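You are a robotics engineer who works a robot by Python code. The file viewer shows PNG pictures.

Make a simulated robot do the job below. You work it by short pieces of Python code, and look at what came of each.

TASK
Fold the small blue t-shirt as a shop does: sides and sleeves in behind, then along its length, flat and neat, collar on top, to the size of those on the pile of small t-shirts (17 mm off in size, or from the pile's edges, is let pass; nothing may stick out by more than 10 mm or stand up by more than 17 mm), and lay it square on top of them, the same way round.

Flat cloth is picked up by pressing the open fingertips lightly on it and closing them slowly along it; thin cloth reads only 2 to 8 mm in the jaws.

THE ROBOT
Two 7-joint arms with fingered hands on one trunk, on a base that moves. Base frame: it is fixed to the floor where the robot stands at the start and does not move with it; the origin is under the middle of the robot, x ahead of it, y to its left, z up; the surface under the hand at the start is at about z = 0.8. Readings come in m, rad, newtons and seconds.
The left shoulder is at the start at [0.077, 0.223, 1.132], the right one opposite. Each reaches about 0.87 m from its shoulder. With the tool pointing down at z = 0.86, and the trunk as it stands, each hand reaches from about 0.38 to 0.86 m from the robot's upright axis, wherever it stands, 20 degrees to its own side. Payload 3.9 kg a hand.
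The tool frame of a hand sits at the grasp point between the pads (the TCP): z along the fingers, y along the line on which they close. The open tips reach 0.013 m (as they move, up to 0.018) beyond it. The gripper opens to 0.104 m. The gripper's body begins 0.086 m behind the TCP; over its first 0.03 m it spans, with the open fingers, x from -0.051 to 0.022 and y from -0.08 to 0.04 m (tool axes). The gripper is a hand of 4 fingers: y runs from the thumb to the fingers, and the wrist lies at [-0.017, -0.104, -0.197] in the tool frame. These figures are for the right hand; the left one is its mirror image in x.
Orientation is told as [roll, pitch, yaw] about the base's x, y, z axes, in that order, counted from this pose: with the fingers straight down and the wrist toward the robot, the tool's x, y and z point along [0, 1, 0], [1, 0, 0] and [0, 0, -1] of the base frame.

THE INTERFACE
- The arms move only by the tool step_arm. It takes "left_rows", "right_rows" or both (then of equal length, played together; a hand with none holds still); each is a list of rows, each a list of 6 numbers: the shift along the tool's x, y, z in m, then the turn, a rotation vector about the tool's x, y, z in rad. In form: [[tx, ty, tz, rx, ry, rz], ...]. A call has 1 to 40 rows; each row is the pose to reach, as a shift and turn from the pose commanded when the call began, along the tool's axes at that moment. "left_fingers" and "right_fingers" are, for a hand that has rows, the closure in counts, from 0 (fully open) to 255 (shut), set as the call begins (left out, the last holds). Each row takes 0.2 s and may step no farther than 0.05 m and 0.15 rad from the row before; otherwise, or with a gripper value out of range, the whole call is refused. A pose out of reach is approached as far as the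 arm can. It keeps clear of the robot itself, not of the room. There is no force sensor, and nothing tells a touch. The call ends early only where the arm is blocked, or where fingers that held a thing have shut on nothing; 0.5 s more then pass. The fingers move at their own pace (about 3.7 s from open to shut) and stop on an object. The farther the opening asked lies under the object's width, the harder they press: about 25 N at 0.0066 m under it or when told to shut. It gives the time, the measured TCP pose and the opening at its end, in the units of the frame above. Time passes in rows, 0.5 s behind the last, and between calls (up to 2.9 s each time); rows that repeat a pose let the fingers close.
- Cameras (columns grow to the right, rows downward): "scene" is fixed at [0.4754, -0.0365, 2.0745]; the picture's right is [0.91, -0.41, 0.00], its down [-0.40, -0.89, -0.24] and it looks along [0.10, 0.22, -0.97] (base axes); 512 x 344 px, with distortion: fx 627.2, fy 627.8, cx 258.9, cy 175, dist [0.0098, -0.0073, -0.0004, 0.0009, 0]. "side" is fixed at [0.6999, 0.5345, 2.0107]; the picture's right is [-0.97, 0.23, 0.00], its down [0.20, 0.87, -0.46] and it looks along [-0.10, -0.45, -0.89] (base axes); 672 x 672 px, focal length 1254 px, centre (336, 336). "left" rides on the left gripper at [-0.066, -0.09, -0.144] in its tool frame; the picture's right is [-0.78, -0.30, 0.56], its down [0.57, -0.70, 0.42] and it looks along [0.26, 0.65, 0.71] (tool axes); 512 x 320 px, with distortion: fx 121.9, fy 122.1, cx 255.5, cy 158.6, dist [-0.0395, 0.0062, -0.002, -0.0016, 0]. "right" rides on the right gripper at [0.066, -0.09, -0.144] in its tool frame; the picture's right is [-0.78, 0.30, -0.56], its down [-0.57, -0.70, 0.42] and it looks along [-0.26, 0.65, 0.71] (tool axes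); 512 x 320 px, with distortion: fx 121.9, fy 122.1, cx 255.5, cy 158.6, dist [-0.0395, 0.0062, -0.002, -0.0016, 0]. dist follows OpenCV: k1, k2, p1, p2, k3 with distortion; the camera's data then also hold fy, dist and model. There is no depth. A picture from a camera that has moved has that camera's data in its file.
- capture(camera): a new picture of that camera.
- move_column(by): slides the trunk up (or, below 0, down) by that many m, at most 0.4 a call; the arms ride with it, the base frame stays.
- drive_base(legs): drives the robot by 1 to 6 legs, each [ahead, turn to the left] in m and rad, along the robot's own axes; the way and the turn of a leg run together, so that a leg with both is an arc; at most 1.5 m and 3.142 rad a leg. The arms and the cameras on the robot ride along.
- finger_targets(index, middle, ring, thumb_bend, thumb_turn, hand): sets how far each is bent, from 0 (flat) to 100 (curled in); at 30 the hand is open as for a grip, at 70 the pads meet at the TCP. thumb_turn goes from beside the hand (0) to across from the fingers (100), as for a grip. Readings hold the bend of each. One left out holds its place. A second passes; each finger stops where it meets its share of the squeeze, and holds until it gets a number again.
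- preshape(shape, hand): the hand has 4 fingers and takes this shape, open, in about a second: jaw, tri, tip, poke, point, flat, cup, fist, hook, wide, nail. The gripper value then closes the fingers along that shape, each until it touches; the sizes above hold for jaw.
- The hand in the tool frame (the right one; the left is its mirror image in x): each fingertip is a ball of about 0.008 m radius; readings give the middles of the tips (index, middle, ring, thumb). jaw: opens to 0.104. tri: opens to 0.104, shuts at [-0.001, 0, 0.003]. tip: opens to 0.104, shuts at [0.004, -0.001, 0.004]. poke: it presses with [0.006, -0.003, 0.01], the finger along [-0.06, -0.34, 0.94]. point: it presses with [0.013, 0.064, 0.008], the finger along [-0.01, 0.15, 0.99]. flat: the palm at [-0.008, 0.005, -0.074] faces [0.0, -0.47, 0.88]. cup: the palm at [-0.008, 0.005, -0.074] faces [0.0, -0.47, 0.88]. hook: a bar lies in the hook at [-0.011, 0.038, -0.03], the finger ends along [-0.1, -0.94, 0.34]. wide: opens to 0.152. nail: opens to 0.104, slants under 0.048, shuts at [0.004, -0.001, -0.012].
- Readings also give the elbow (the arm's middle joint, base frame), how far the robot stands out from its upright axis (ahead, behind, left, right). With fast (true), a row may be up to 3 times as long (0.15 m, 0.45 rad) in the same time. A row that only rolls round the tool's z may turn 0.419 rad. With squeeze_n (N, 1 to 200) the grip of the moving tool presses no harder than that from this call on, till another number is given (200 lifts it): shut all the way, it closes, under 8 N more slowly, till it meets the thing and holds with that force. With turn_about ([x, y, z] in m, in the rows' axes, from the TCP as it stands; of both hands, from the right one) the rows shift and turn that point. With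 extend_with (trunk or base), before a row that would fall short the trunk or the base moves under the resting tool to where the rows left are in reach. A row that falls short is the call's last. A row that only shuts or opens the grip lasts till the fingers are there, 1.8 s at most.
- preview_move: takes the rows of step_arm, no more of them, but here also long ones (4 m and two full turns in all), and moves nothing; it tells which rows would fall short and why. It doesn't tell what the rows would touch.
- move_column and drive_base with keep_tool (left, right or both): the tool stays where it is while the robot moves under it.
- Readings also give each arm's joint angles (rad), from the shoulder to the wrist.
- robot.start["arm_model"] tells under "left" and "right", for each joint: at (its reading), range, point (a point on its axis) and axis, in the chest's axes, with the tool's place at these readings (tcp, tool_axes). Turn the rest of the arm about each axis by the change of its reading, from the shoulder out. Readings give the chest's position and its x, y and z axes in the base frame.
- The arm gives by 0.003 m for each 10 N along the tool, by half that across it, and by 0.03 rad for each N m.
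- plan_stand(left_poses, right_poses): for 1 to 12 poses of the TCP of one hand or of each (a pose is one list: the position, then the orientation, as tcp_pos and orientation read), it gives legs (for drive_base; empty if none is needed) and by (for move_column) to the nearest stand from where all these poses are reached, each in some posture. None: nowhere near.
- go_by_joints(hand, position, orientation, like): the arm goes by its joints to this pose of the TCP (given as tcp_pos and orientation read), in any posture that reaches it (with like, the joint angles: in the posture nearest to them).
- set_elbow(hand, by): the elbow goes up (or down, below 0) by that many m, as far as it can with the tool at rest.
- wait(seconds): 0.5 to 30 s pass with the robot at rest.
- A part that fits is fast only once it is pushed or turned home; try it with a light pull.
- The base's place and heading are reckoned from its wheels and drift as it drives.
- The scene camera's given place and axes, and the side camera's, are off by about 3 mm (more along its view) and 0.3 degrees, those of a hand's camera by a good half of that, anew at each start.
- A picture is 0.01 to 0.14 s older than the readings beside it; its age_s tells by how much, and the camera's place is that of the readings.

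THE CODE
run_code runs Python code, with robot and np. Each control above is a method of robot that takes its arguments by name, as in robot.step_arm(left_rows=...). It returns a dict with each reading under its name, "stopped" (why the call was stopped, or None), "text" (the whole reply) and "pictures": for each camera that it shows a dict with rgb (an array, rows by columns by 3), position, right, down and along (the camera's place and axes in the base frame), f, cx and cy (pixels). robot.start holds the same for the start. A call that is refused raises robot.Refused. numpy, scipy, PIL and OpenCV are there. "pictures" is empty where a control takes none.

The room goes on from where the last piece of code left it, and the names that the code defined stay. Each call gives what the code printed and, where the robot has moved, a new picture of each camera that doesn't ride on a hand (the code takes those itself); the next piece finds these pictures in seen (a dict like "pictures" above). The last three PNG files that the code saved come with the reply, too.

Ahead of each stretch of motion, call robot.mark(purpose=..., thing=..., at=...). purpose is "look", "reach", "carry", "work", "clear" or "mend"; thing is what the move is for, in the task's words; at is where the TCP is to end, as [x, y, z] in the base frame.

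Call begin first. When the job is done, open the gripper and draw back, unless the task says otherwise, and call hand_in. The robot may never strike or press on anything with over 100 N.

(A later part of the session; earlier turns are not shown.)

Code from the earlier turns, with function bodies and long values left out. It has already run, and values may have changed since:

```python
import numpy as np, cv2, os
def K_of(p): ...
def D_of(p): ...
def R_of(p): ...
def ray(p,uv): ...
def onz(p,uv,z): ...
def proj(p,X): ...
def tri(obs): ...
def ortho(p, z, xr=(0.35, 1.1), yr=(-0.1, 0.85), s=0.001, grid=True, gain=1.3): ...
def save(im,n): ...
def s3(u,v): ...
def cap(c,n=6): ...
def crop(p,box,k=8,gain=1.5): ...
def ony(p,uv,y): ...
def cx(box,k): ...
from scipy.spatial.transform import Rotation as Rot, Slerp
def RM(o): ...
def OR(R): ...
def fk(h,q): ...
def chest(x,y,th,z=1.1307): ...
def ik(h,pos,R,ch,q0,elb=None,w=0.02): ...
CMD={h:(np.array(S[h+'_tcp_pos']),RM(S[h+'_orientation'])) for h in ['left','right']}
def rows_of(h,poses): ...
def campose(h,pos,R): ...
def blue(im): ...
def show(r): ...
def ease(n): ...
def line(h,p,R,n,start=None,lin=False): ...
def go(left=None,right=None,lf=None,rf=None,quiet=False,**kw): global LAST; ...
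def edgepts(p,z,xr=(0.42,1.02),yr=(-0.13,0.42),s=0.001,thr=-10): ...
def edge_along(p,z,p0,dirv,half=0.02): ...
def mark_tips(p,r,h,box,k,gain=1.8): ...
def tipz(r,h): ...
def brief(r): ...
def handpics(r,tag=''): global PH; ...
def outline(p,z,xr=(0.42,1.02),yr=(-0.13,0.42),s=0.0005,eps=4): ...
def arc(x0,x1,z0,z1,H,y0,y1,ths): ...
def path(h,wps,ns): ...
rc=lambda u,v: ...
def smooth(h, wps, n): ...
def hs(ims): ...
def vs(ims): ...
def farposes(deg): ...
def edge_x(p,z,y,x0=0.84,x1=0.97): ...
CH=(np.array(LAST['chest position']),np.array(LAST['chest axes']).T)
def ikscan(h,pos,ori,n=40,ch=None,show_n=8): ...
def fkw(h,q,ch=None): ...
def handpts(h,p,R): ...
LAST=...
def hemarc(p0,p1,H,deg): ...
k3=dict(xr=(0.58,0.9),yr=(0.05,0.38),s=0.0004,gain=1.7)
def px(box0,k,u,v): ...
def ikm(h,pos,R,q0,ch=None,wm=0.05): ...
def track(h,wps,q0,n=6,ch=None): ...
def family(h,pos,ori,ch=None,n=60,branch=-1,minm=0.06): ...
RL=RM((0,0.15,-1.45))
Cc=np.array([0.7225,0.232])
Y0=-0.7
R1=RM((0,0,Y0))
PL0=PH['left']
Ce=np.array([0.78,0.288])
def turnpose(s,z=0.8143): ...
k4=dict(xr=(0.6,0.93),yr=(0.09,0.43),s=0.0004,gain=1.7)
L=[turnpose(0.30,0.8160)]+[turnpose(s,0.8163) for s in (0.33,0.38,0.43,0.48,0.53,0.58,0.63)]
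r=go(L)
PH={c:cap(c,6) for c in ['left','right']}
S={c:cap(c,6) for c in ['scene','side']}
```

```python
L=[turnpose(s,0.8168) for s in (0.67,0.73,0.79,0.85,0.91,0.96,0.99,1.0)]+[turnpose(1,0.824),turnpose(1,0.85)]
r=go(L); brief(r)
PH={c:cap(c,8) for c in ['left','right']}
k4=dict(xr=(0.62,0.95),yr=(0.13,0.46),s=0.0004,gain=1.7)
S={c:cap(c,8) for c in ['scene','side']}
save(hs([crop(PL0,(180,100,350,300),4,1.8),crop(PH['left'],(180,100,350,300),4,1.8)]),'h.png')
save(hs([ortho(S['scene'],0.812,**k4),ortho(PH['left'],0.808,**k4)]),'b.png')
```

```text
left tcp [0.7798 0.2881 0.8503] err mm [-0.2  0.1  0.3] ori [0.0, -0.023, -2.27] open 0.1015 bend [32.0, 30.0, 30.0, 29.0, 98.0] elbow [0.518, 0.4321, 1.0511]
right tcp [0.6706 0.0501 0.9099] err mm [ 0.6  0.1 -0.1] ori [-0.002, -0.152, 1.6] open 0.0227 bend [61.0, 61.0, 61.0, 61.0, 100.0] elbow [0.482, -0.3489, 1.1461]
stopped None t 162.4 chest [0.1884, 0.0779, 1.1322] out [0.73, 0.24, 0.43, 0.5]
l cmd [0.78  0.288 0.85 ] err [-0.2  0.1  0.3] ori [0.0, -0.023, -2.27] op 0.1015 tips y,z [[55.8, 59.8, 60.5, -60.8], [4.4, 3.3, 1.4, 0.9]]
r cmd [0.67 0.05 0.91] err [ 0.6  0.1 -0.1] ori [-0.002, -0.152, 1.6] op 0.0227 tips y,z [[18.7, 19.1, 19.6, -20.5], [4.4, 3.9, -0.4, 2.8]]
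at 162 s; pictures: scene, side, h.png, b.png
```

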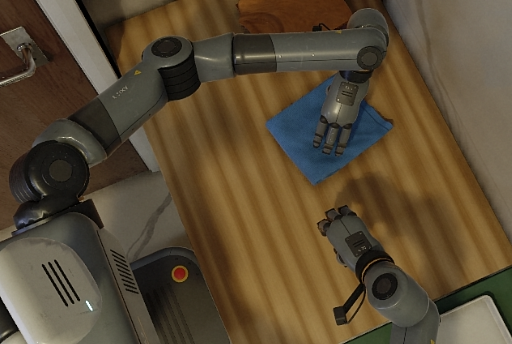

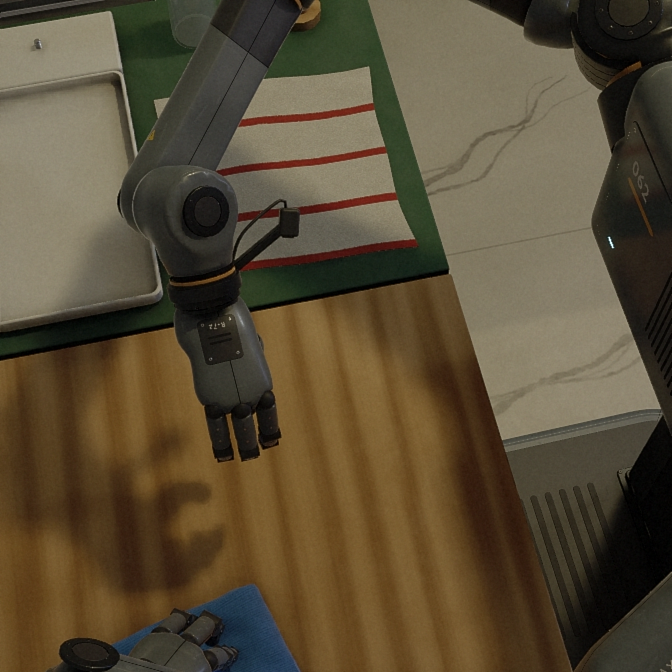

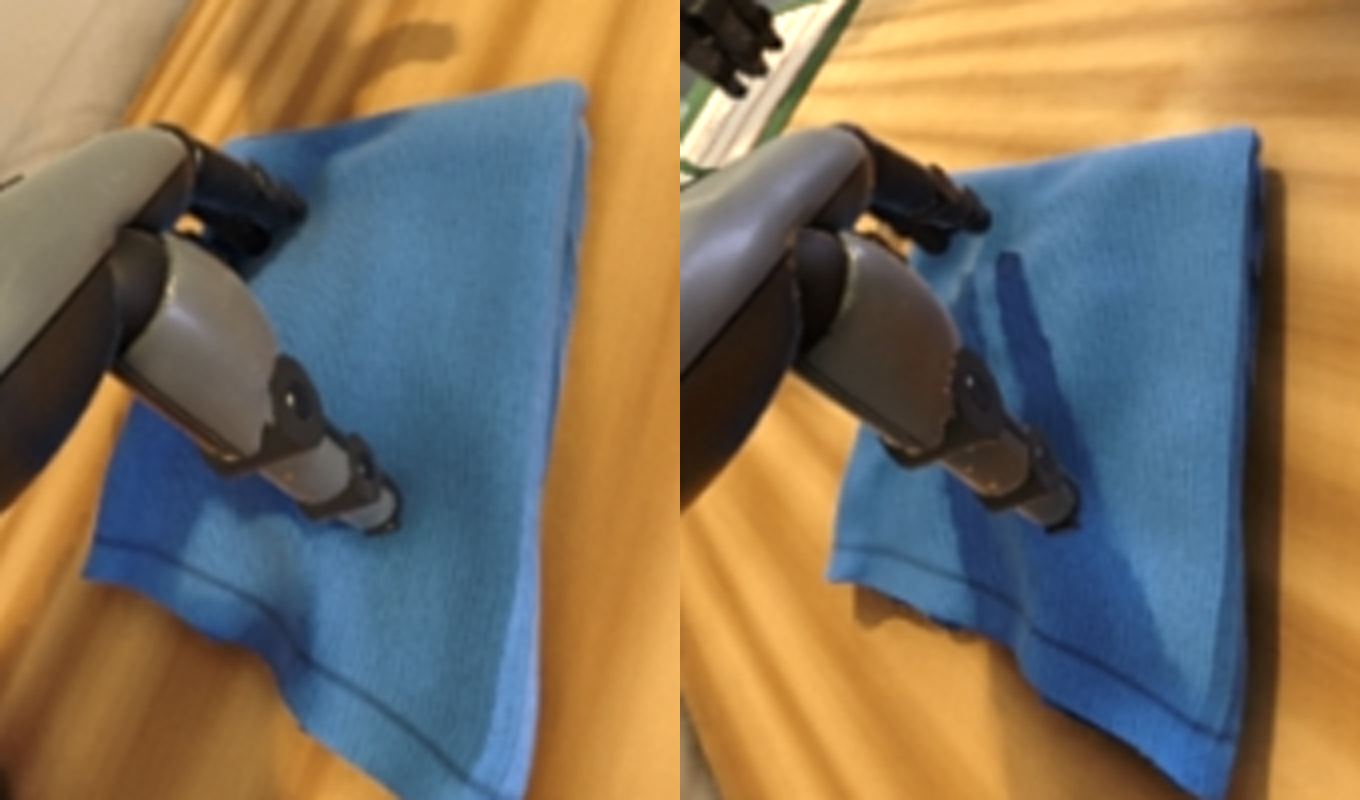

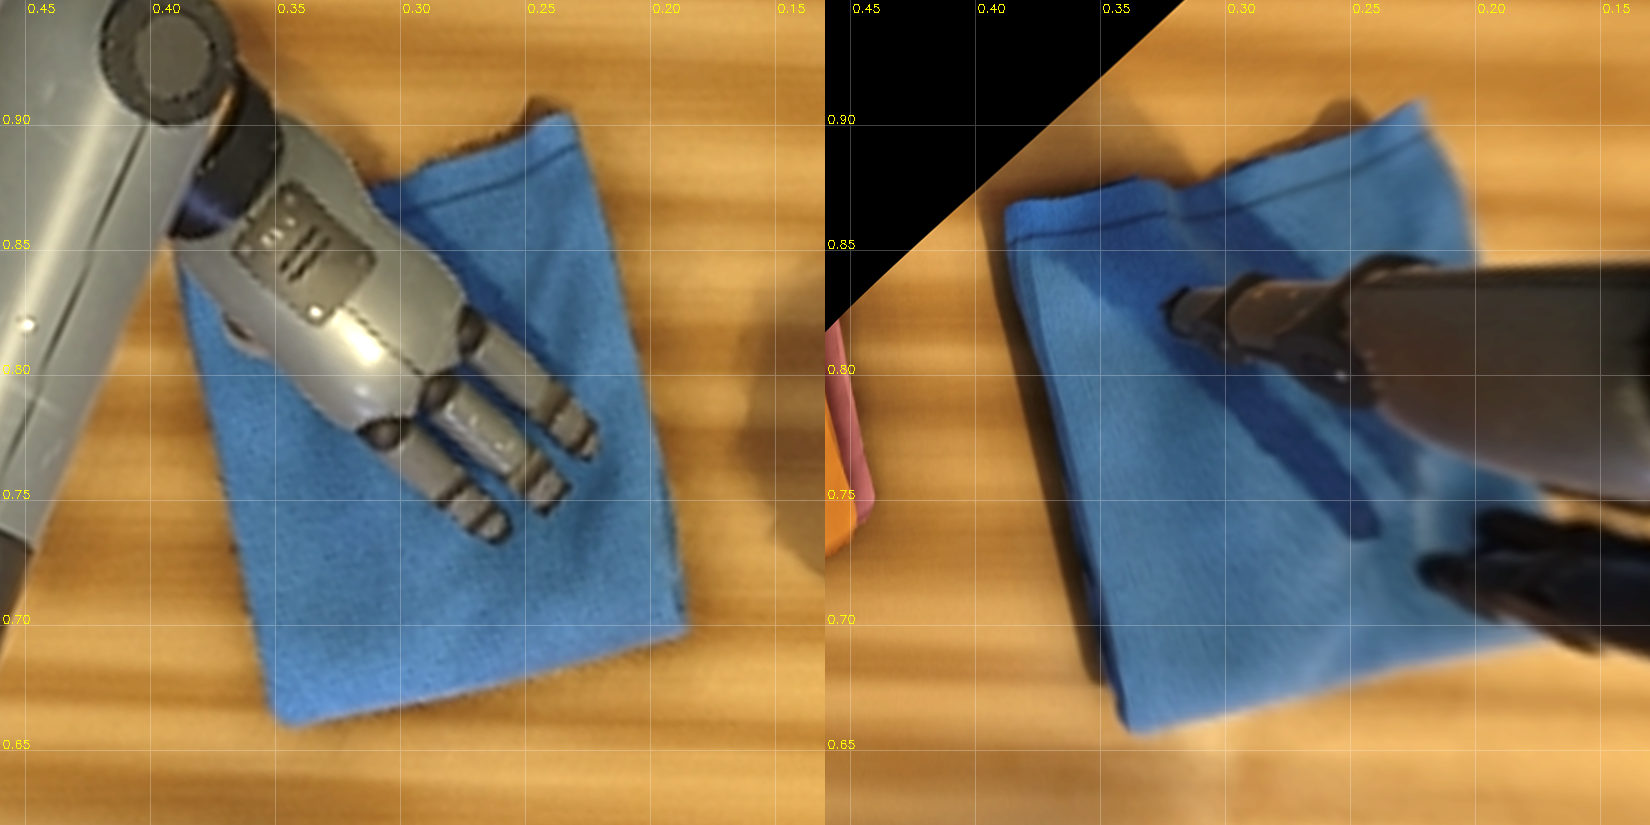

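```python
TH=0.22
U=np.array([np.cos(TH),np.sin(TH),0]); Vv=np.array([-np.sin(TH),np.cos(TH),0]); Z=np.array([0,0,1.])
E=np.array([0.680,0.268,0.7985])
def tips2pose(T,F,v=-0.002):
    # T,F: (u,z) of thumb and finger ball centres in mm from the fold edge / table
    T=np.array(T,float)/1000;F=np.array(F,float)/1000; d=F-T; D=np.linalg.norm(d); pitch=np.arctan2(-d[1],d[0])
    R=RM((0,pitch,TH)); m=(T+F)/2
    p=E+U*m[0]+Vv*v+Z*m[1]-R[:,2]*0.0035
    return p,R,(0.104-(D-0.016))/0.00041,pitch
p,R,c,pi=tips2pose((-14,9),(48,14)); print(p,c,pi)
robot.mark(purpose='reach',thing='small blue t-shirt (fold edge)',at=list(map(float,p)))
L=smooth('left',[((0.765,0.283,0.868),RM((0,-0.03,-1.80)),4),((0.715,0.275,0.868),RM((0,-0.06,-0.35)),14),(p+[0,0,0.035],R,19)],19)
r=go(L,lf=round(c)); brief(r)
PH={c_:cap(c_,10) for c_ in ['left','right']}
S={c_:cap(c_,8) for c_ in ['scene','side']}
handpics(r)
save(hs([ortho(S['scene'],0.808,**k4),ortho(PH['left'],0.808,**k4)]),'b.png')
```

```text
[0.6968 0.2697 0.8135] 140.97247277966844 -0.08047101126546088
left tcp [0.7524 0.2775 0.8685] err mm [0. 0. 0.] ori [0.005, -0.035, -1.391] open 0.0464 bend [52.0, 52.0, 52.0, 52.0, 100.0] elbow [0.4229, 0.5251, 1.033]
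right tcp [0.6712 0.0495 0.9095] err mm [ 1.2 -0.5 -0.5] ori [-0.002, -0.152, 1.599] open 0.0227 bend [61.0, 61.0, 61.0, 61.0, 100.0] elbow [0.482, -0.3489, 1.1461]
stopped stopped in row 9 (left hand): the arm was blocked; the commanded pose is now the measured one t 164.5 chest [0.1896, 0.0773, 1.1324] out [0.62, 0.24, 0.52, 0.5]
time: 164.5
left_tcp_pos: [0.7524, 0.2775, 0.8685]
left_orientation: [0.005, -0.035, -1.391]
left_opening: 0.0464
left_shape: jaw
left_bend: [52.0, 52.0, 52.0, 52.0, 100.0]
left_fingertips: [[-0.0103, 0.0314, 0.0037], [0.0106, 0.0309, 0.0035], [0.0321, 0.0312, 0.0002], [-0.0002, -0.0323, 0.0029]]
left_joint angles: [0.634, 1.04, -0.525, 1.775, 1.689, -1.265, -0.791]
left_elbow: [0.4229, 0.5251, 1.033]
right_tcp_pos: [0.6712, 0.0495, 0.9095]
right_orientation: [-0.002, -0.152, 1.599]
right_opening: 0.0227
right_shape: jaw
right_bend: [61.0, 61.0, 61.0, 61.0, 100.0]
right_fingertips: [[0.0079, 0.0187, 0.0044], [-0.0103, 0.0191, 0.0039], [-0.0311, 0.0196, -0.0004], [-0.0008, -0.0205, 0.0028]]
right_joint angles: [1.253, 1.157, -1.424, 1.758, -0.85, 0.787, 1.995]
right_elbow: [0.482, -0.3489, 1.1461]
left joints allow a turn about the tool's z of: [2.443, -3.316]
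trunk travel left (down, up): [-0.585, 0.355]
robot x, y, heading: [0.1854, 0.0767, 0.004]
stands out: [0.62, 0.24, 0.52, 0.5]
chest position: [0.1896, 0.0773, 1.1324]
chest axes: [[1.0, 0.0032, -0.0007], [-0.0032, 1.0, 0.0008], [0.0007, -0.0008, 1.0]]
stopped in row 9 (left hand): the arm was blocked; the commanded pose is now the measured one
l cmd [0.7524 0.2775 0.8685] err [0. 0. 0.] ori [0.005, -0.035, -1.391] op 0.0464 tips y,z [[31.4, 30.9, 31.2, -32.3], [3.7, 3.5, 0.2, 2.9]]
r cmd [0.67 0.05 0.91] err [ 1.2 -0.5 -0.5] ori [-0.002, -0.152, 1.599] op 0.0227 tips y,z [[18.7, 19.1, 19.6, -20.5], [4.4, 3.9, -0.4, 2.8]]
at 164 s; pictures: scene, side, h.png, b.png
```

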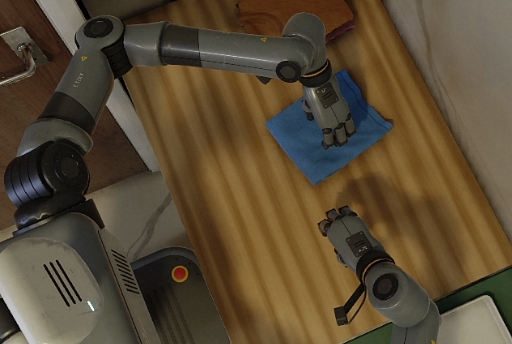

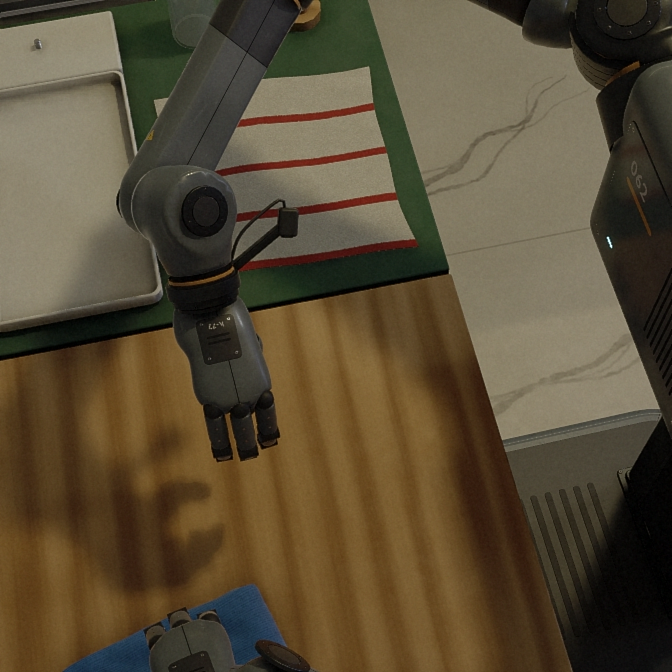

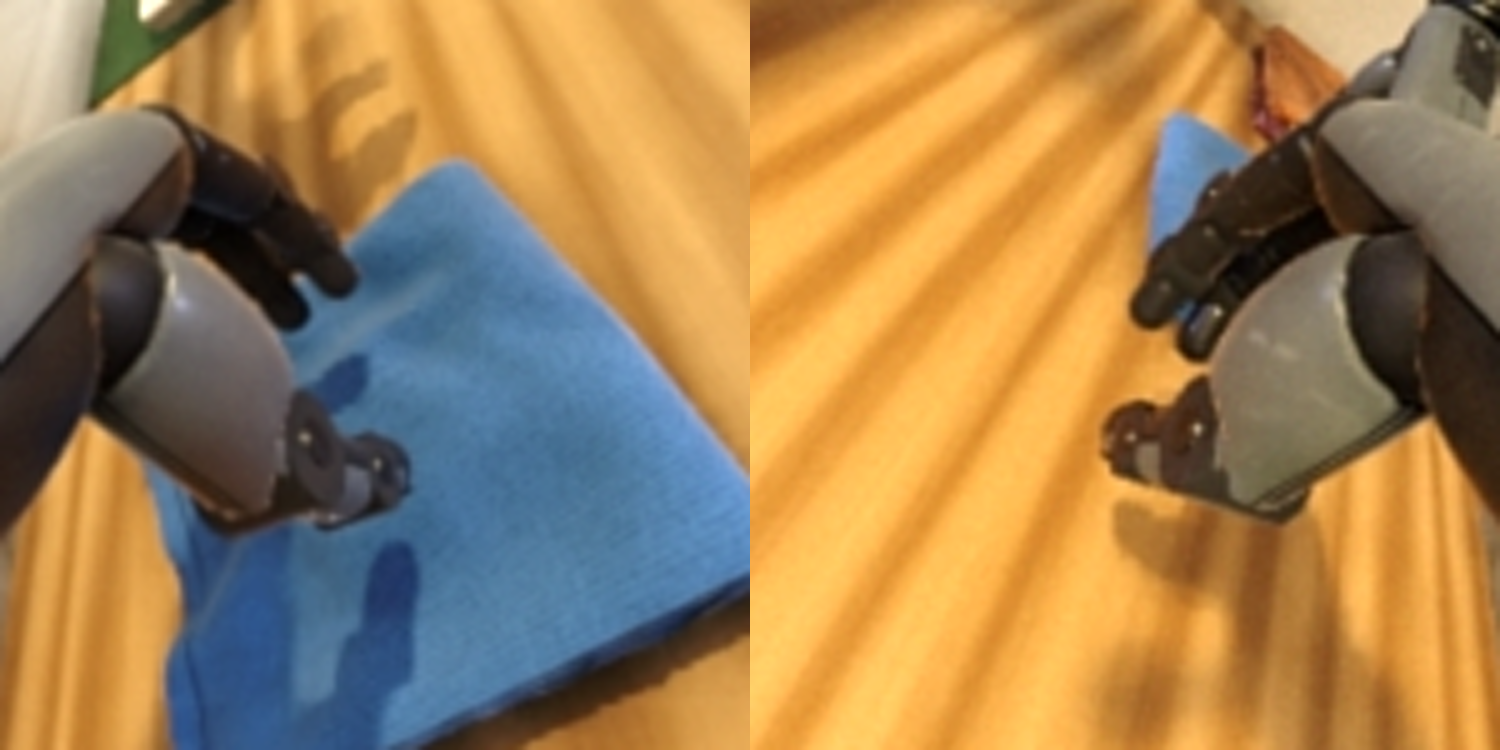

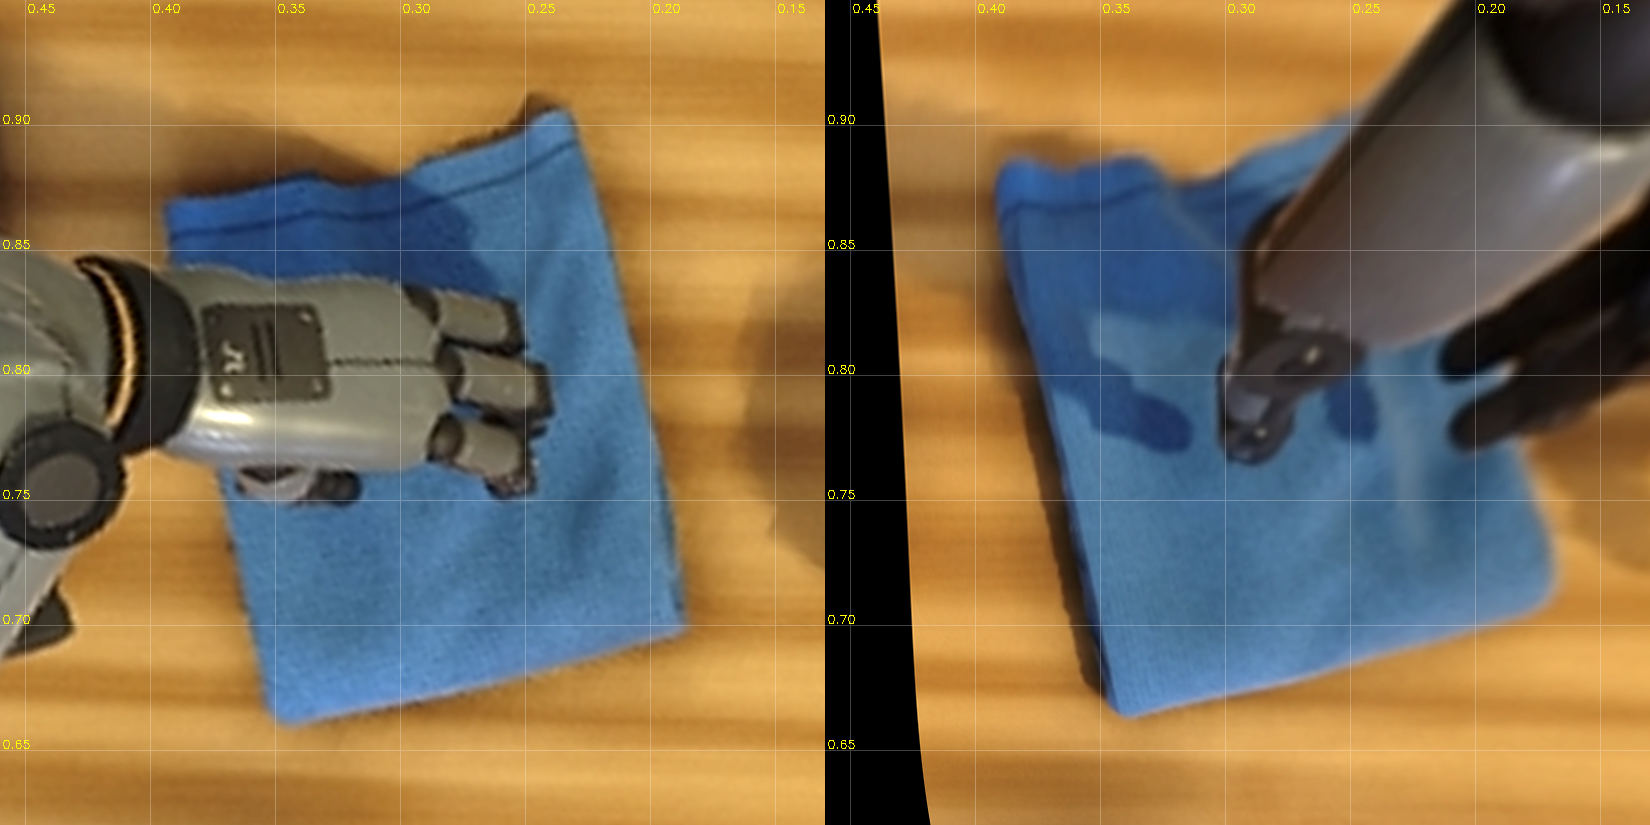

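```python
def jac(h,q):
    p,Q,pts=fk(h,q); J=np.zeros((6,7))
    for i in range(7):
        dq=np.array(q,float); dq[i]+=1e-5; p2,Q2,_=fk(h,dq)
        J[:3,i]=(p2-p)/1e-5; J[3:,i]=Rot.from_matrix(Q2@Q.T).as_rotvec()/1e-5
    return J,p,Q,pts
def simrows(h,q,poses,ch=None,W=np.ones(7),verbose=0):
    c,C=ch or CH; q=np.array(q,float); out=[]
    J,p,Q,pts=jac(h,q)
    for pos,R in poses:
        pl=C.T@(np.array(pos)-c); Rl=C.T@R
        for it in range(12):
            J,p,Q,pts=jac(h,q); e=np.r_[pl-p,Rot.from_matrix(Rl@Q.T).as_rotvec()]
            n=np.linalg.norm(e)
            if n<2e-4: break
            e*=min(1,0.06/n); Ji=(J/W).T@np.linalg.solve((J/W)@J.T+1e-6*np.eye(6),e); q+=Ji
        out.append((q.copy(),C@fk(h,q)[2][3]+c))
    return out
def dense(wps,n=10):
    out=[]
    for (p0,o0),(p1,o1) in zip(wps[:-1],wps[1:]):
        for s in np.arange(1,n+1)/n: out.append((np.array(p0)+(np.array(p1)-p0)*s,RM(np.array(o0)+(np.array(o1)-o0)*s)))
    return out
qp=[0.576,0.85,-0.374,1.552,1.417,-1.539,-1.005]
w=[((0.767,0.36,0.818),(0,0.15,-1.45)),((0.74,0.28,0.865),(0,0.06,-1.0)),((0.7225,0.232,0.817),(0,0,-0.7)),((0.74,0.248,0.818),(0,-0.03,-1.17)),((0.759,0.266,0.818),(0,-0.03,-1.69)),((0.78,0.288,0.85),(0,-0.02,-2.27)),((0.7524,0.2775,0.8685),(0,-0.035,-1.39))]
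obs=[None,(0.3589,0.484,0.929),(0.3919,0.494,0.9569),(0.451,0.4701,0.985),(0.518,0.4321,1.0511),(0.4229,0.5251,1.033)]
o=simrows('left',qp,dense(w))
for i in range(6): print(np.round(o[10*i+9][0],2),np.round(o[10*i+9][1],3),obs[i])
print(fkw('left',LAST['left_joint angles'])[2][3])
save(crop(cap('scene',8),(0,0,200,200),5,1.6),'a.png')
```

```text
[ 0.42  0.85 -0.31  1.96  1.2  -1.39 -0.31] [0.394 0.501 0.967] None
[ 0.27  0.74 -0.44  2.09  0.79 -1.24  0.07] [0.358 0.482 0.926] (0.3589, 0.484, 0.929)
[ 0.4   0.8  -0.39  1.88  1.27 -1.27 -0.54] [0.392 0.491 0.953] (0.3919, 0.494, 0.9569)
[ 0.64  0.75 -0.44  1.53  1.56 -1.54 -1.14] [0.45  0.468 0.982] (0.451, 0.4701, 0.985)
[ 0.96  0.65 -0.56  1.11  1.64 -1.92 -1.7 ] [0.515 0.421 1.033] (0.518, 0.4321, 1.0511)
[ 0.55  0.86 -0.34  1.76  1.53 -1.44 -0.78] [0.421 0.499 0.988] (0.4229, 0.5251, 1.033)
[0.4222 0.5251 1.0328]
at 164 s; pictures: a.png
```

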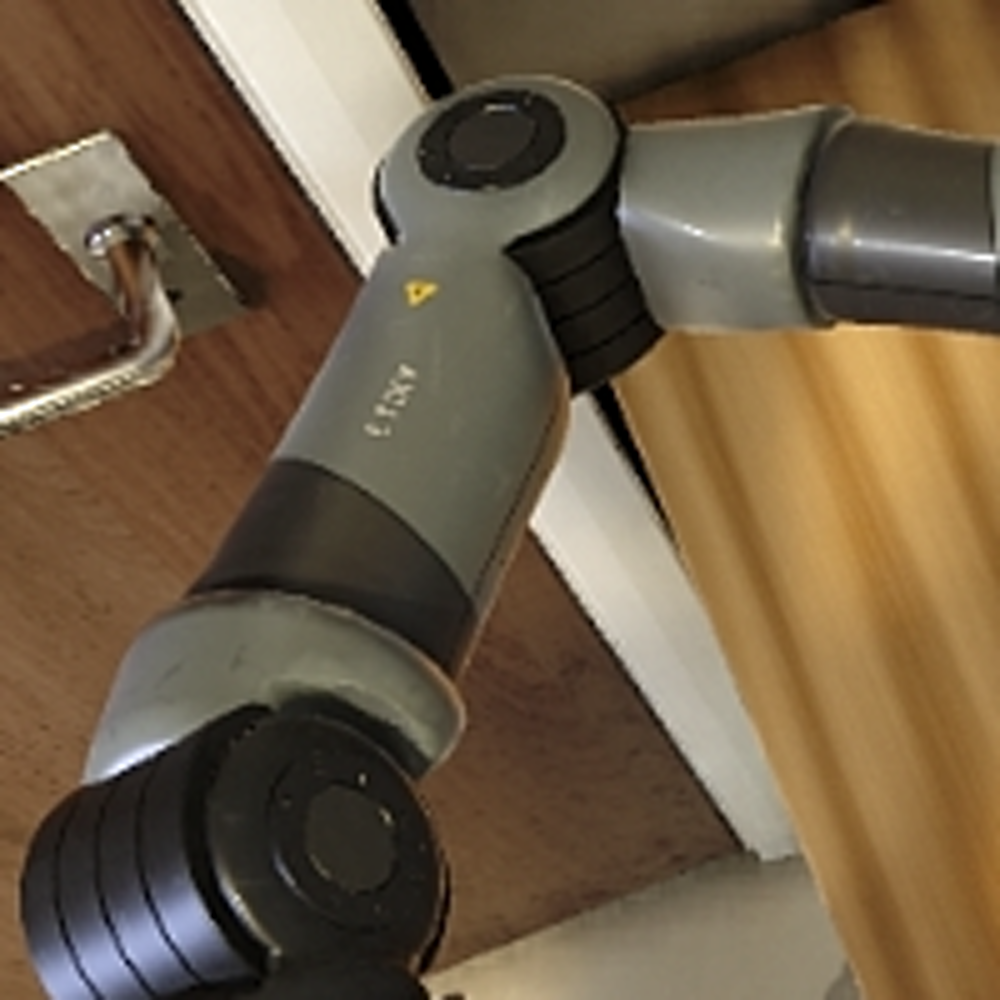

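```python
def lower_elbow(h,q,dz,ch=None):
    c,C=ch or CH; q=np.array(q,float); p0,R0_,pts=fkw(h,q,ch); z0=pts[3][2]
    for it in range(400):
        J,p,Q,pts=jac(h,q); n=np.linalg.svd(J)[2][-1]
        z1=(C@fk(h,q+n*1e-3)[2][3]+c)[2]; z=(C@pts[3]+c)[2]
        if (z-z0-dz)*np.sign(dz)>=0: break
        q=q+n*0.01*np.sign((z1-z)*dz); q=simrows(h,q,[(p0,R0_)],ch)[0][0]
    return q
def report(h,q,w,ch=None,n=8):
    o=simrows(h,q,dense(w,n),ch)
    for i in range(len(w)-1):
        seg=o[n*i:n*i+n]; qq,el=seg[-1]
        print('  ',w[i+1],np.round(qq,2),'elb',np.round(el,3),'maxy %.3f'%max(e[1] for _,e in seg))
    return o[-1][0]
q_now=np.array(LAST['left_joint angles'])
for dz in (-0.07,-0.11):
    q=lower_elbow('left',q_now,dz); print(dz,np.round(q,2),fkw('left',q)[2][3])
    w=[((0.7524,0.2775,0.8685),(0,-0.035,-1.39)),((0.73,0.275,0.868),(0,-0.06,-0.6)),((0.697,0.27,0.85),(0,-0.08,0.22)),((0.697,0.27,0.8135),(0,-0.08,0.22)),((0.708,0.272,0.822),(0,0.38,0.22)),((0.705,0.272,0.828),(0,0.1,0.22)),((0.78,0.29,0.95),(0,-0.3,0.22)),((0.83,0.30,1.06),(0,-0.5,0.22)),((0.79,0.43,1.09),(0,-0.55,0.2)),((0.74,0.535,1.06),(0,-0.6,0.17)),((0.78,0.545,0.99),(0,-0.4,0.17)),((0.85,0.556,0.92),(0,-0.15,0.17)),((0.92,0.57,0.85),(0,0.1,0.17))]
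    report('left',q,w)
```

```text
-0.07 [ 0.5   0.74 -0.23  1.77  1.42 -1.54 -0.8 ] [0.4199 0.4781 0.9622]
   ((0.73, 0.275, 0.868), (0, -0.06, -0.6)) [ 0.21  0.71 -0.24  2.16  0.81 -1.33  0.06] elb [0.346 0.482 0.921] maxy 0.487
   ((0.697, 0.27, 0.85), (0, -0.08, 0.22)) [ 0.11  0.5  -0.48  2.25 -0.04 -1.59  0.86] elb [0.318 0.427 0.877] maxy 0.478
   ((0.697, 0.27, 0.8135), (0, -0.08, 0.22)) [ 0.06  0.51 -0.51  2.19 -0.08 -1.48  0.89] elb [0.301 0.429 0.874] maxy 0.429
   ((0.708, 0.272, 0.822), (0, 0.38, 0.22)) [ 0.35  0.41 -0.34  1.95  0.37 -1.89  0.76] elb [0.389 0.399 0.89 ] maxy 0.426
   ((0.705, 0.272, 0.828), (0, 0.1, 0.22)) [ 0.2   0.47 -0.43  2.13  0.14 -1.69  0.82] elb [0.344 0.418 0.879] maxy 0.418
   ((0.78, 0.29, 0.95), (0, -0.3, 0.22)) [ 0.35  0.53 -0.39  2.15 -0.01 -1.54  0.82] elb [0.388 0.431 0.905] maxy 0.431
   ((0.83, 0.3, 1.06), (0, -0.5, 0.22)) [ 0.57  0.56 -0.33  2.07 -0.01 -1.51  0.78] elb [0.445 0.43  0.944] maxy 0.431
   ((0.79, 0.43, 1.09), (0, -0.55, 0.2)) [ 0.35  0.71  0.06  2.21  0.27 -1.4   0.56] elb [0.382 0.483 0.94 ] maxy 0.483
   ((0.74, 0.535, 1.06), (0, -0.6, 0.17)) [ 0.04  0.68  0.41  2.25  0.52 -1.17  0.3 ] elb [0.296 0.492 0.916] maxy 0.492
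   ((0.78, 0.545, 0.99), (0, -0.4, 0.17)) [ 0.14  0.73  0.28  2.02  0.53 -1.21  0.29] elb [0.323 0.498 0.928] maxy 0.498
   ((0.85, 0.556, 0.92), (0, -0.15, 0.17)) [ 0.43  0.77  0.06  1.56  0.59 -1.24  0.24] elb [0.399 0.493 0.961] maxy 0.500
   ((0.92, 0.57, 0.85), (0, 0.1, 0.17)) [ 0.95  0.69 -0.21  0.68  0.68 -1.13  0.01] elb [0.509 0.439 1.043] maxy 0.491
-0.11 [ 0.48  0.49 -0.05  1.75  1.2  -1.75 -0.85] [0.4246 0.4217 0.9222]
   ((0.73, 0.275, 0.868), (0, -0.06, -0.6)) [ 0.2   0.37 -0.1   2.13  0.62 -1.54 -0.15] elb [0.349 0.4   0.873] maxy 0.421
   ((0.697, 0.27, 0.85), (0, -0.08, 0.22)) [ 0.04  0.17 -0.37  2.21 -0.24 -1.58  0.57] elb [0.298 0.34  0.847] maxy 0.394
   ((0.697, 0.27, 0.8135), (0, -0.08, 0.22)) [-0.02  0.18 -0.39  2.15 -0.26 -1.47  0.6 ] elb [0.278 0.343 0.845] maxy 0.343
   ((0.708, 0.272, 0.822), (0, 0.38, 0.22)) [ 0.33  0.11 -0.18  1.89  0.06 -1.94  0.5 ] elb [0.382 0.321 0.868] maxy 0.340
   ((0.705, 0.272, 0.828), (0, 0.1, 0.22)) [ 0.15  0.15 -0.29  2.08 -0.11 -1.71  0.54] elb [0.33  0.333 0.852] maxy 0.333
   ((0.78, 0.29, 0.95), (0, -0.3, 0.22)) [ 0.31  0.22 -0.26  2.11 -0.21 -1.54  0.54] elb [0.38  0.349 0.871] maxy 0.349
   ((0.83, 0.3, 1.06), (0, -0.5, 0.22)) [ 0.55  0.26 -0.19  2.03 -0.19 -1.51  0.52] elb [0.445 0.354 0.91 ] maxy 0.354
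   ((0.79, 0.43, 1.09), (0, -0.55, 0.2)) [ 0.44  0.4   0.15  2.19  0.11 -1.48  0.29] elb [0.415 0.405 0.907] maxy 0.405
   ((0.74, 0.535, 1.06), (0, -0.6, 0.17)) [ 0.22  0.41  0.48  2.24  0.42 -1.34  0.05] elb [0.351 0.427 0.886] maxy 0.427
   ((0.78, 0.545, 0.99), (0, -0.4, 0.17)) [ 0.28  0.45  0.4   2.01  0.39 -1.35  0.04] elb [0.368 0.432 0.896] maxy 0.432
   ((0.85, 0.556, 0.92), (0, -0.15, 0.17)) [ 0.51  0.53  0.26  1.53  0.39 -1.35  0.04] elb [0.428 0.439 0.936] maxy 0.439
   ((0.92, 0.57, 0.85), (0, 0.1, 0.17)) [ 0.97  0.59  0.05  0.63  0.45 -1.16 -0.08] elb [0.52  0.419 1.041] maxy 0.439
at 164 s; pictures: none, as the robot has not moved
```

```python
robot.mark(purpose='mend',thing='left elbow (away from the door frame)',at=[0.7524,0.2775,0.8685])
r=robot.set_elbow(hand='left',by=-0.09); LAST=r
CMD['left']=(np.array(r['left_tcp_pos']),RM(r['left_orientation'])); show(r); print(r['left_joint angles'])
p,R,c,pi=tips2pose((-14,9),(48,14))
L=smooth('left',[((0.722,0.274,0.866),RM((0,-0.06,-0.45)),8),(p+[0,0,0.035],R,14)],14)
o=simrows('left',r['left_joint angles'],L); print([np.round(e,2).tolist() for _,e in o[1::2]], np.round(o[-1][0],2))
if r['stopped'] is None and max(e[1] for _,e in o)<0.47:
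    robot.mark(purpose='reach',thing='small blue t-shirt (fold edge)',at=list(map(float,p)))
    r=go(L,lf=round(c)); brief(r)
    S={c_:cap(c_,8) for c_ in ['scene','side']}
    handpics(r)
    save(hs([ortho(S['scene'],0.808,**k4),ortho(PH['left'],0.808,**k4)]),'b.png')
```

```text
left tcp [0.7522 0.2786 0.8678] err mm [0. 0. 0.] ori [0.003, -0.033, -1.392] open 0.0464 bend [52.0, 52.0, 52.0, 52.0, 100.0] elbow [0.423, 0.4511, 0.94]
right tcp [0.6709 0.0497 0.9102] err mm [ 0.9 -0.3  0.2] ori [-0.002, -0.152, 1.599] open 0.0227 bend [61.0, 61.0, 61.0, 61.0, 100.0] elbow [0.4809, -0.349, 1.1462]
stopped None t 165.8 chest [0.1888, 0.0779, 1.1318] out [0.62, 0.24, 0.44, 0.5]
[0.489, 0.614, -0.136, 1.756, 1.311, -1.653, -0.819]
[[0.4, 0.45, 0.92], [0.37, 0.45, 0.91], [0.35, 0.44, 0.9], [0.33, 0.43, 0.88], [0.32, 0.42, 0.87], [0.31, 0.4, 0.87], [0.31, 0.39, 0.86]] [ 0.07  0.34 -0.42  2.23 -0.14 -1.59  0.72]
left tcp [0.6967 0.2695 0.8495] err mm [-0.1 -0.2  1. ] ori [-0.003, -0.085, 0.218] open 0.0464 bend [52.0, 52.0, 52.0, 52.0, 100.0] elbow [0.3041, 0.3848, 0.8579]
right tcp [0.6708 0.0505 0.9102] err mm [0.8 0.5 0.2] ori [-0.001, -0.152, 1.601] open 0.0227 bend [61.0, 61.0, 61.0, 61.0, 100.0] elbow [0.482, -0.349, 1.146]
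stopped None t 169.1 chest [0.189, 0.0778, 1.1328] out [0.58, 0.24, 0.37, 0.5]
l cmd [0.6968 0.2697 0.8485] err [-0.1 -0.2  1. ] ori [-0.003, -0.085, 0.218] op 0.0464 tips y,z [[31.4, 30.9, 31.2, -32.3], [3.7, 3.5, 0.2, 2.9]]
r cmd [0.67 0.05 0.91] err [0.8 0.5 0.2] ori [-0.001, -0.152, 1.601] op 0.0227 tips y,z [[18.7, 19.1, 19.6, -20.5], [4.4, 3.9, -0.4, 2.8]]
at 169 s; pictures: scene, side, h.png, b.png
```

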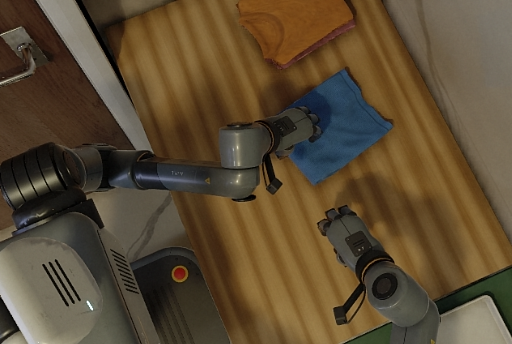

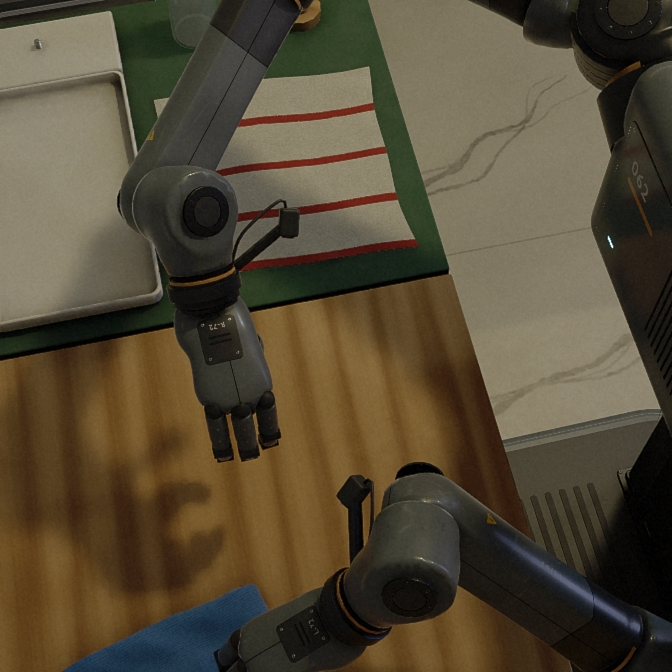

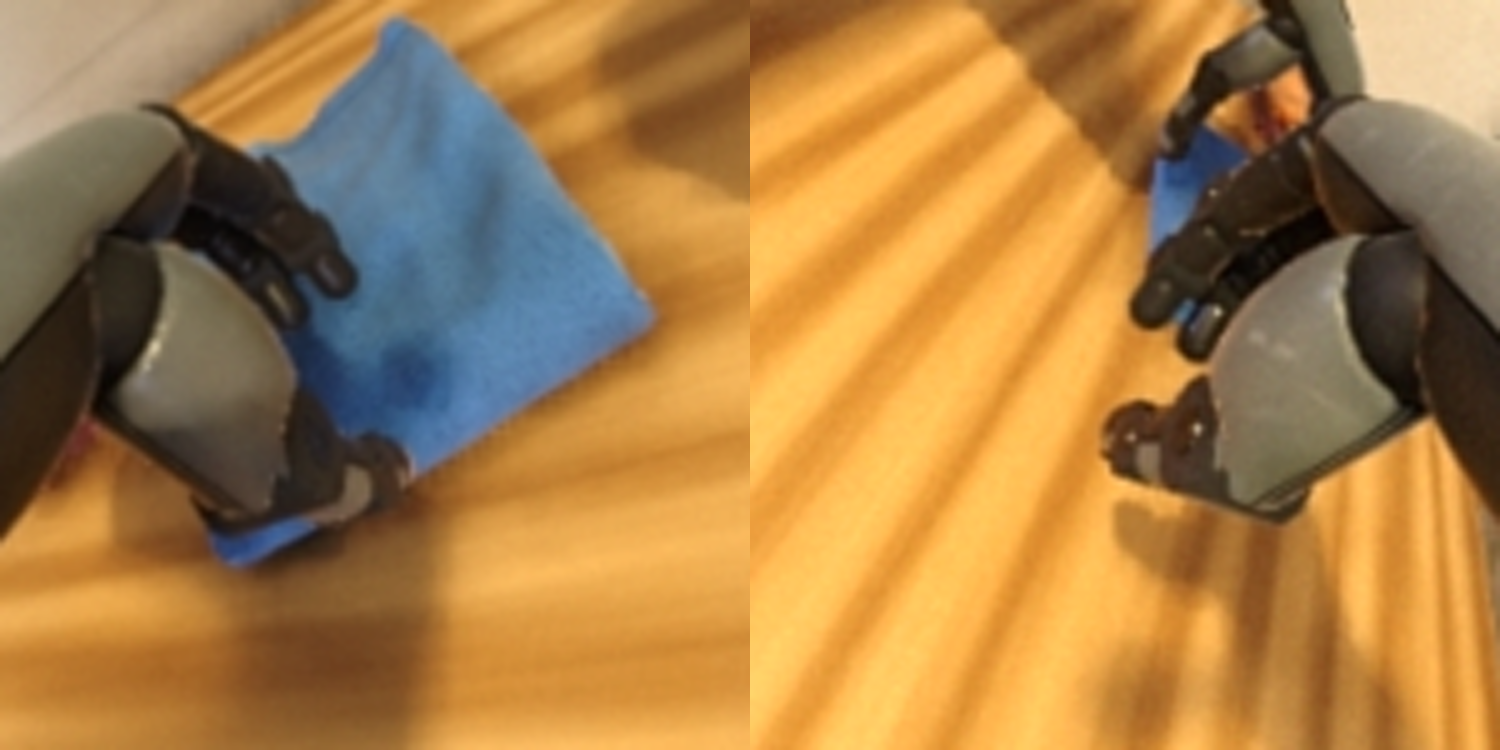

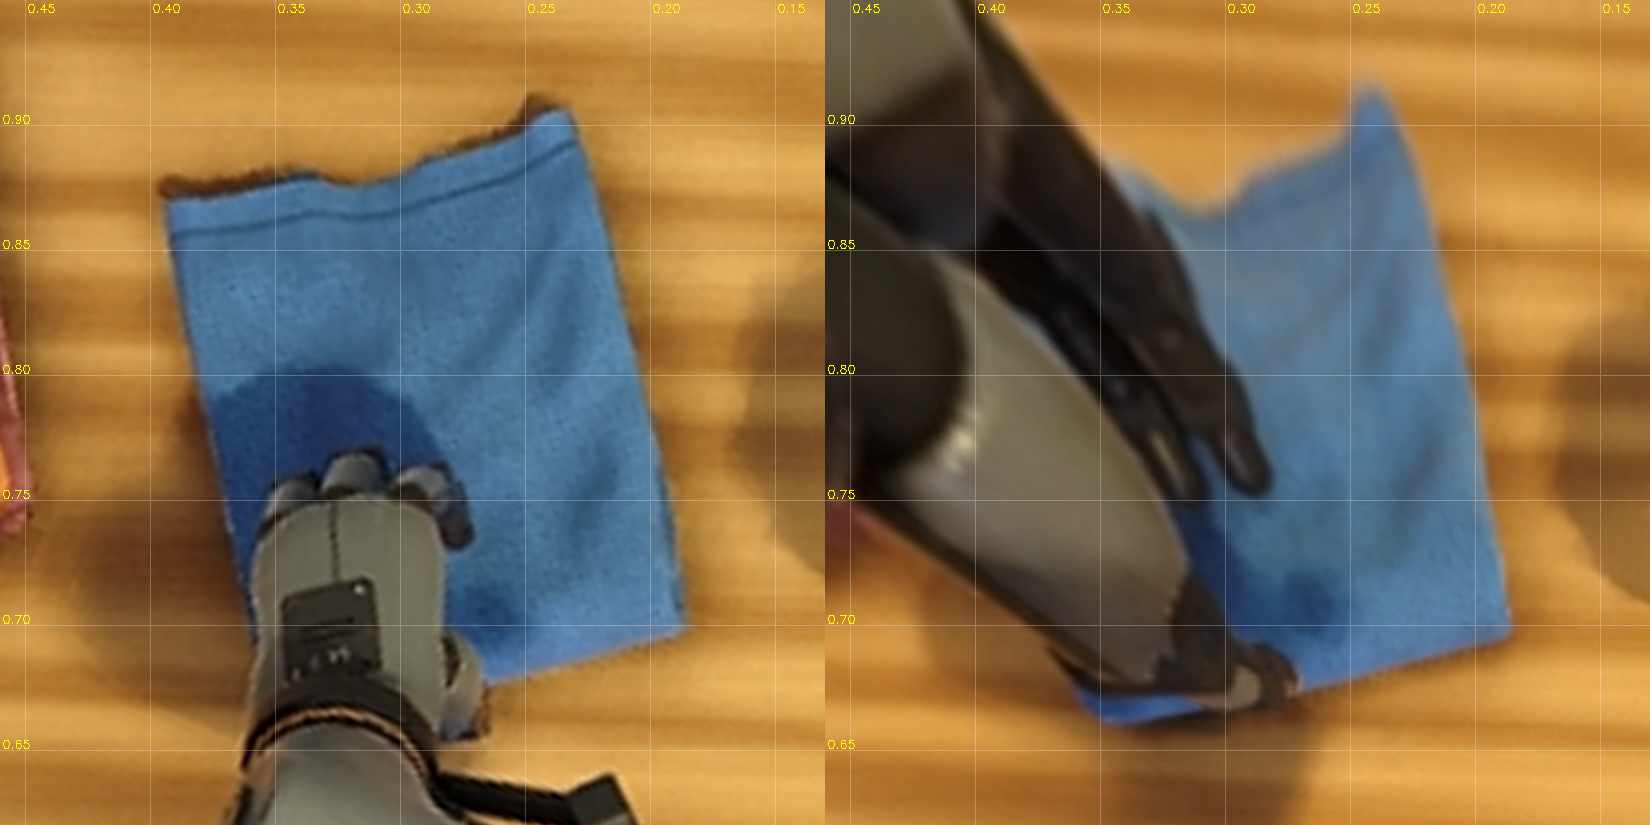

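```python
E=np.array([0.676,0.269,0.7985])
p,R,c,pi=tips2pose((-13,9.0),(50,12.5)); print(p,c,pi)
L=line('left',p+[0,0,0.006],R,3,lin=True)+[(p+[0,0,0.002],R),(p,R)]
r=go(L); brief(r)
def lp(tag='h.png'):
    global PH
    PH={c_:cap(c_,8) for c_ in ['left','right']}
    sd_=cap('side',4)
    a=crop(PH['left'],(215,135,345,245),7,2.2); b=crop(PH['right'],(235,115,285,170),14,2.4)
    save(hs([a,b]),tag)
    ft=np.array(LAST['left_fingertips']); Rm=RM(LAST['left_orientation']); W=np.array(LAST['left_tcp_pos'])+ft@Rm.T-E
    print('tips u,v,z',np.round(np.stack([W@U,W@Vv,W[:,2]],1)*1000,1).tolist(),'q',LAST['left_joint angles'])
lp()
```

```text
[0.6943 0.271  0.8127] 138.78744555946386 -0.05549850524571686
left tcp [0.6948 0.2711 0.815 ] err mm [0.5 0.1 2.3] ori [-0.007, -0.063, 0.218] open 0.0464 bend [52.0, 52.0, 52.0, 52.0, 100.0] elbow [0.2879, 0.3849, 0.8559]
right tcp [0.6704 0.0506 0.9104] err mm [0.4 0.6 0.4] ori [-0.001, -0.152, 1.601] open 0.0227 bend [61.0, 61.0, 61.0, 61.0, 100.0] elbow [0.482, -0.349, 1.146]
stopped None t 170.3 chest [0.1885, 0.0779, 1.1329] out [0.58, 0.24, 0.38, 0.5]
l cmd [0.6943 0.271  0.8127] err [0.5 0.1 2.3] ori [-0.007, -0.063, 0.218] op 0.0464 tips y,z [[31.4, 30.9, 31.2, -32.3], [3.7, 3.5, 0.2, 2.9]]
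r cmd [0.67 0.05 0.91] err [0.4 0.6 0.4] ori [-0.001, -0.152, 1.601] op 0.0227 tips y,z [[18.7, 19.1, 19.6, -20.5], [4.4, 3.9, -0.4, 2.8]]
tips u,v,z [[50.4, -12.4, 14.9], [49.9, 8.5, 14.9], [50.0, 30.0, 18.0], [-13.2, -2.2, 11.6]] q [0.01, 0.337, -0.431, 2.178, -0.15, -1.496, 0.728]
at 170 s; pictures: scene, side, h.png
```

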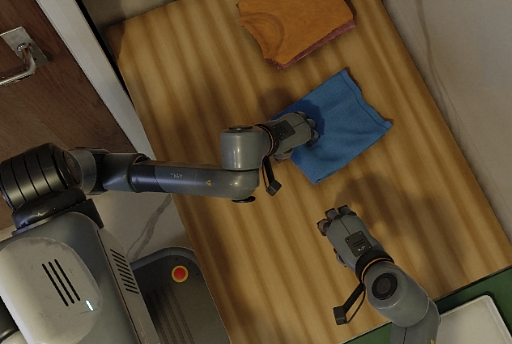

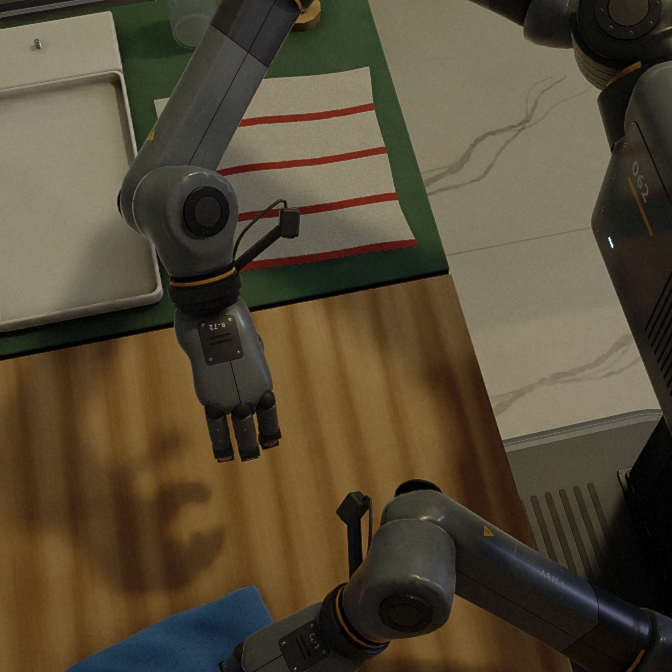

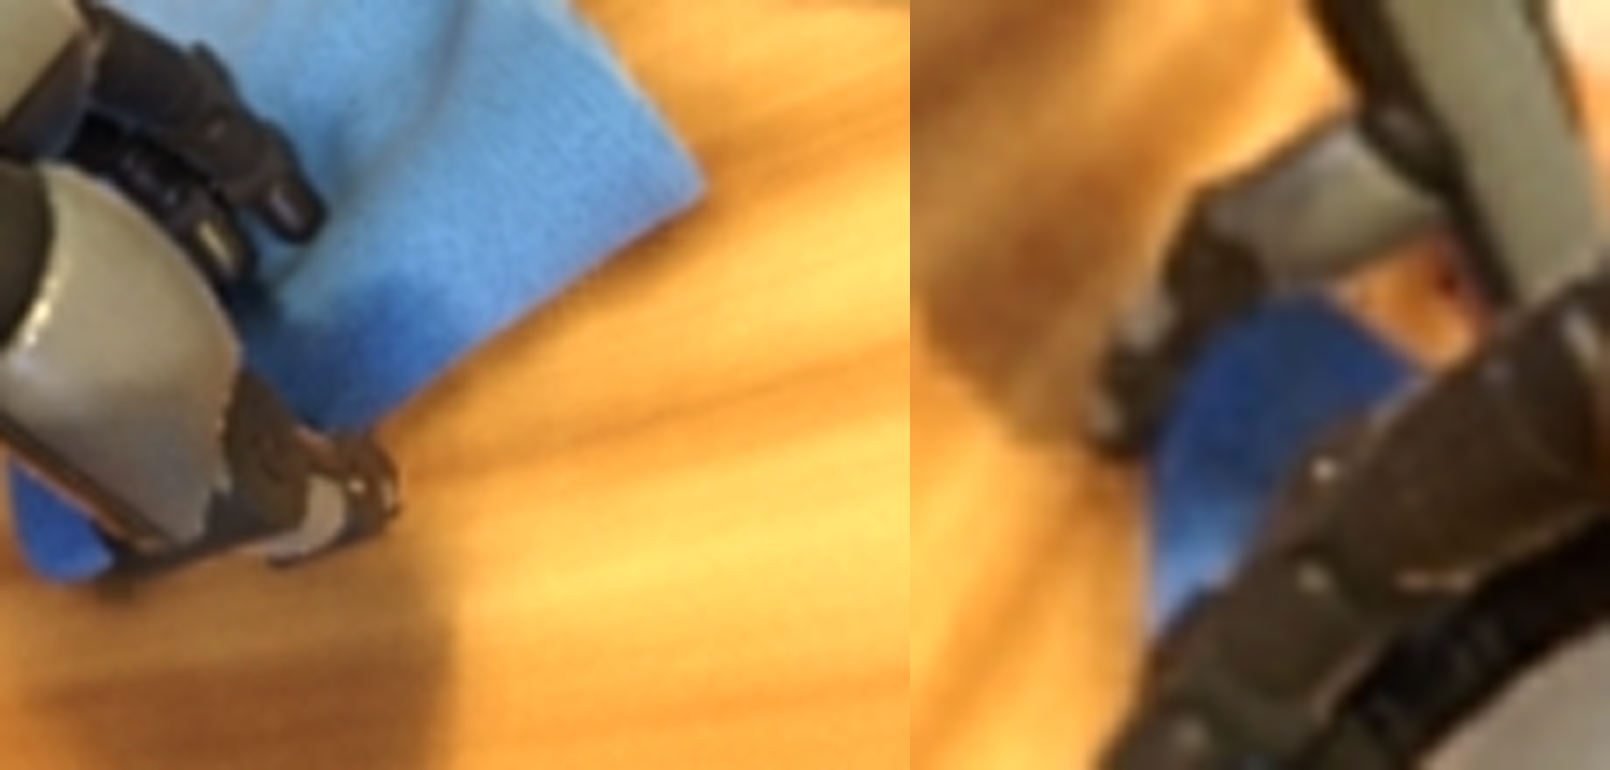

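```python
robot.mark(purpose='work',thing='small blue t-shirt (scoop up the fold edge)',at=[0.712,0.275,0.822])
def scoop(T,F=(50,13),n=2,**kw_):
    p,R,c,pi=tips2pose(T,F); print('T',T,'c',round(c),'pitch %.2f'%pi)
    return go(line('left',p,R,n,lin=True),lf=round(c),quiet=True,**kw_)
r=scoop((-3.5,7.5)); lp('h1.png')
r=scoop((0,16)); lp('h2.png'); brief(r)
```

```text
T (-3.5, 7.5) c 162 pitch -0.10
tips u,v,z [[42.3, -11.8, 15.4], [46.5, 9.2, 15.8], [46.7, 29.1, 17.2], [12.3, -2.5, 14.8]] q [-0.002, 0.346, -0.443, 2.171, -0.187, -1.449, 0.744]
T (0, 16) c 171 pitch 0.06
tips u,v,z [[49.3, -9.9, 14.3], [50.3, 9.5, 14.4], [49.7, 30.7, 17.5], [-1.1, -1.2, 18.2]] q [0.108, 0.309, -0.375, 2.124, -0.031, -1.635, 0.681]
l cmd [0.701  0.2725 0.8165] err [-0.9  0.4  1.7] ori [-0.004, 0.061, 0.22] op 0.0331 tips y,z [[25.2, 26.2, 25.4, -25.3], [3.9, 3.7, 0.5, 3.0]]
r cmd [0.67 0.05 0.91] err [0.4 0.5 0.4] ori [-0.001, -0.152, 1.601] op 0.0227 tips y,z [[18.7, 19.1, 19.6, -20.5], [4.4, 3.9, -0.4, 2.8]]
at 173 s; pictures: scene, side, h1.png, h2.png
```

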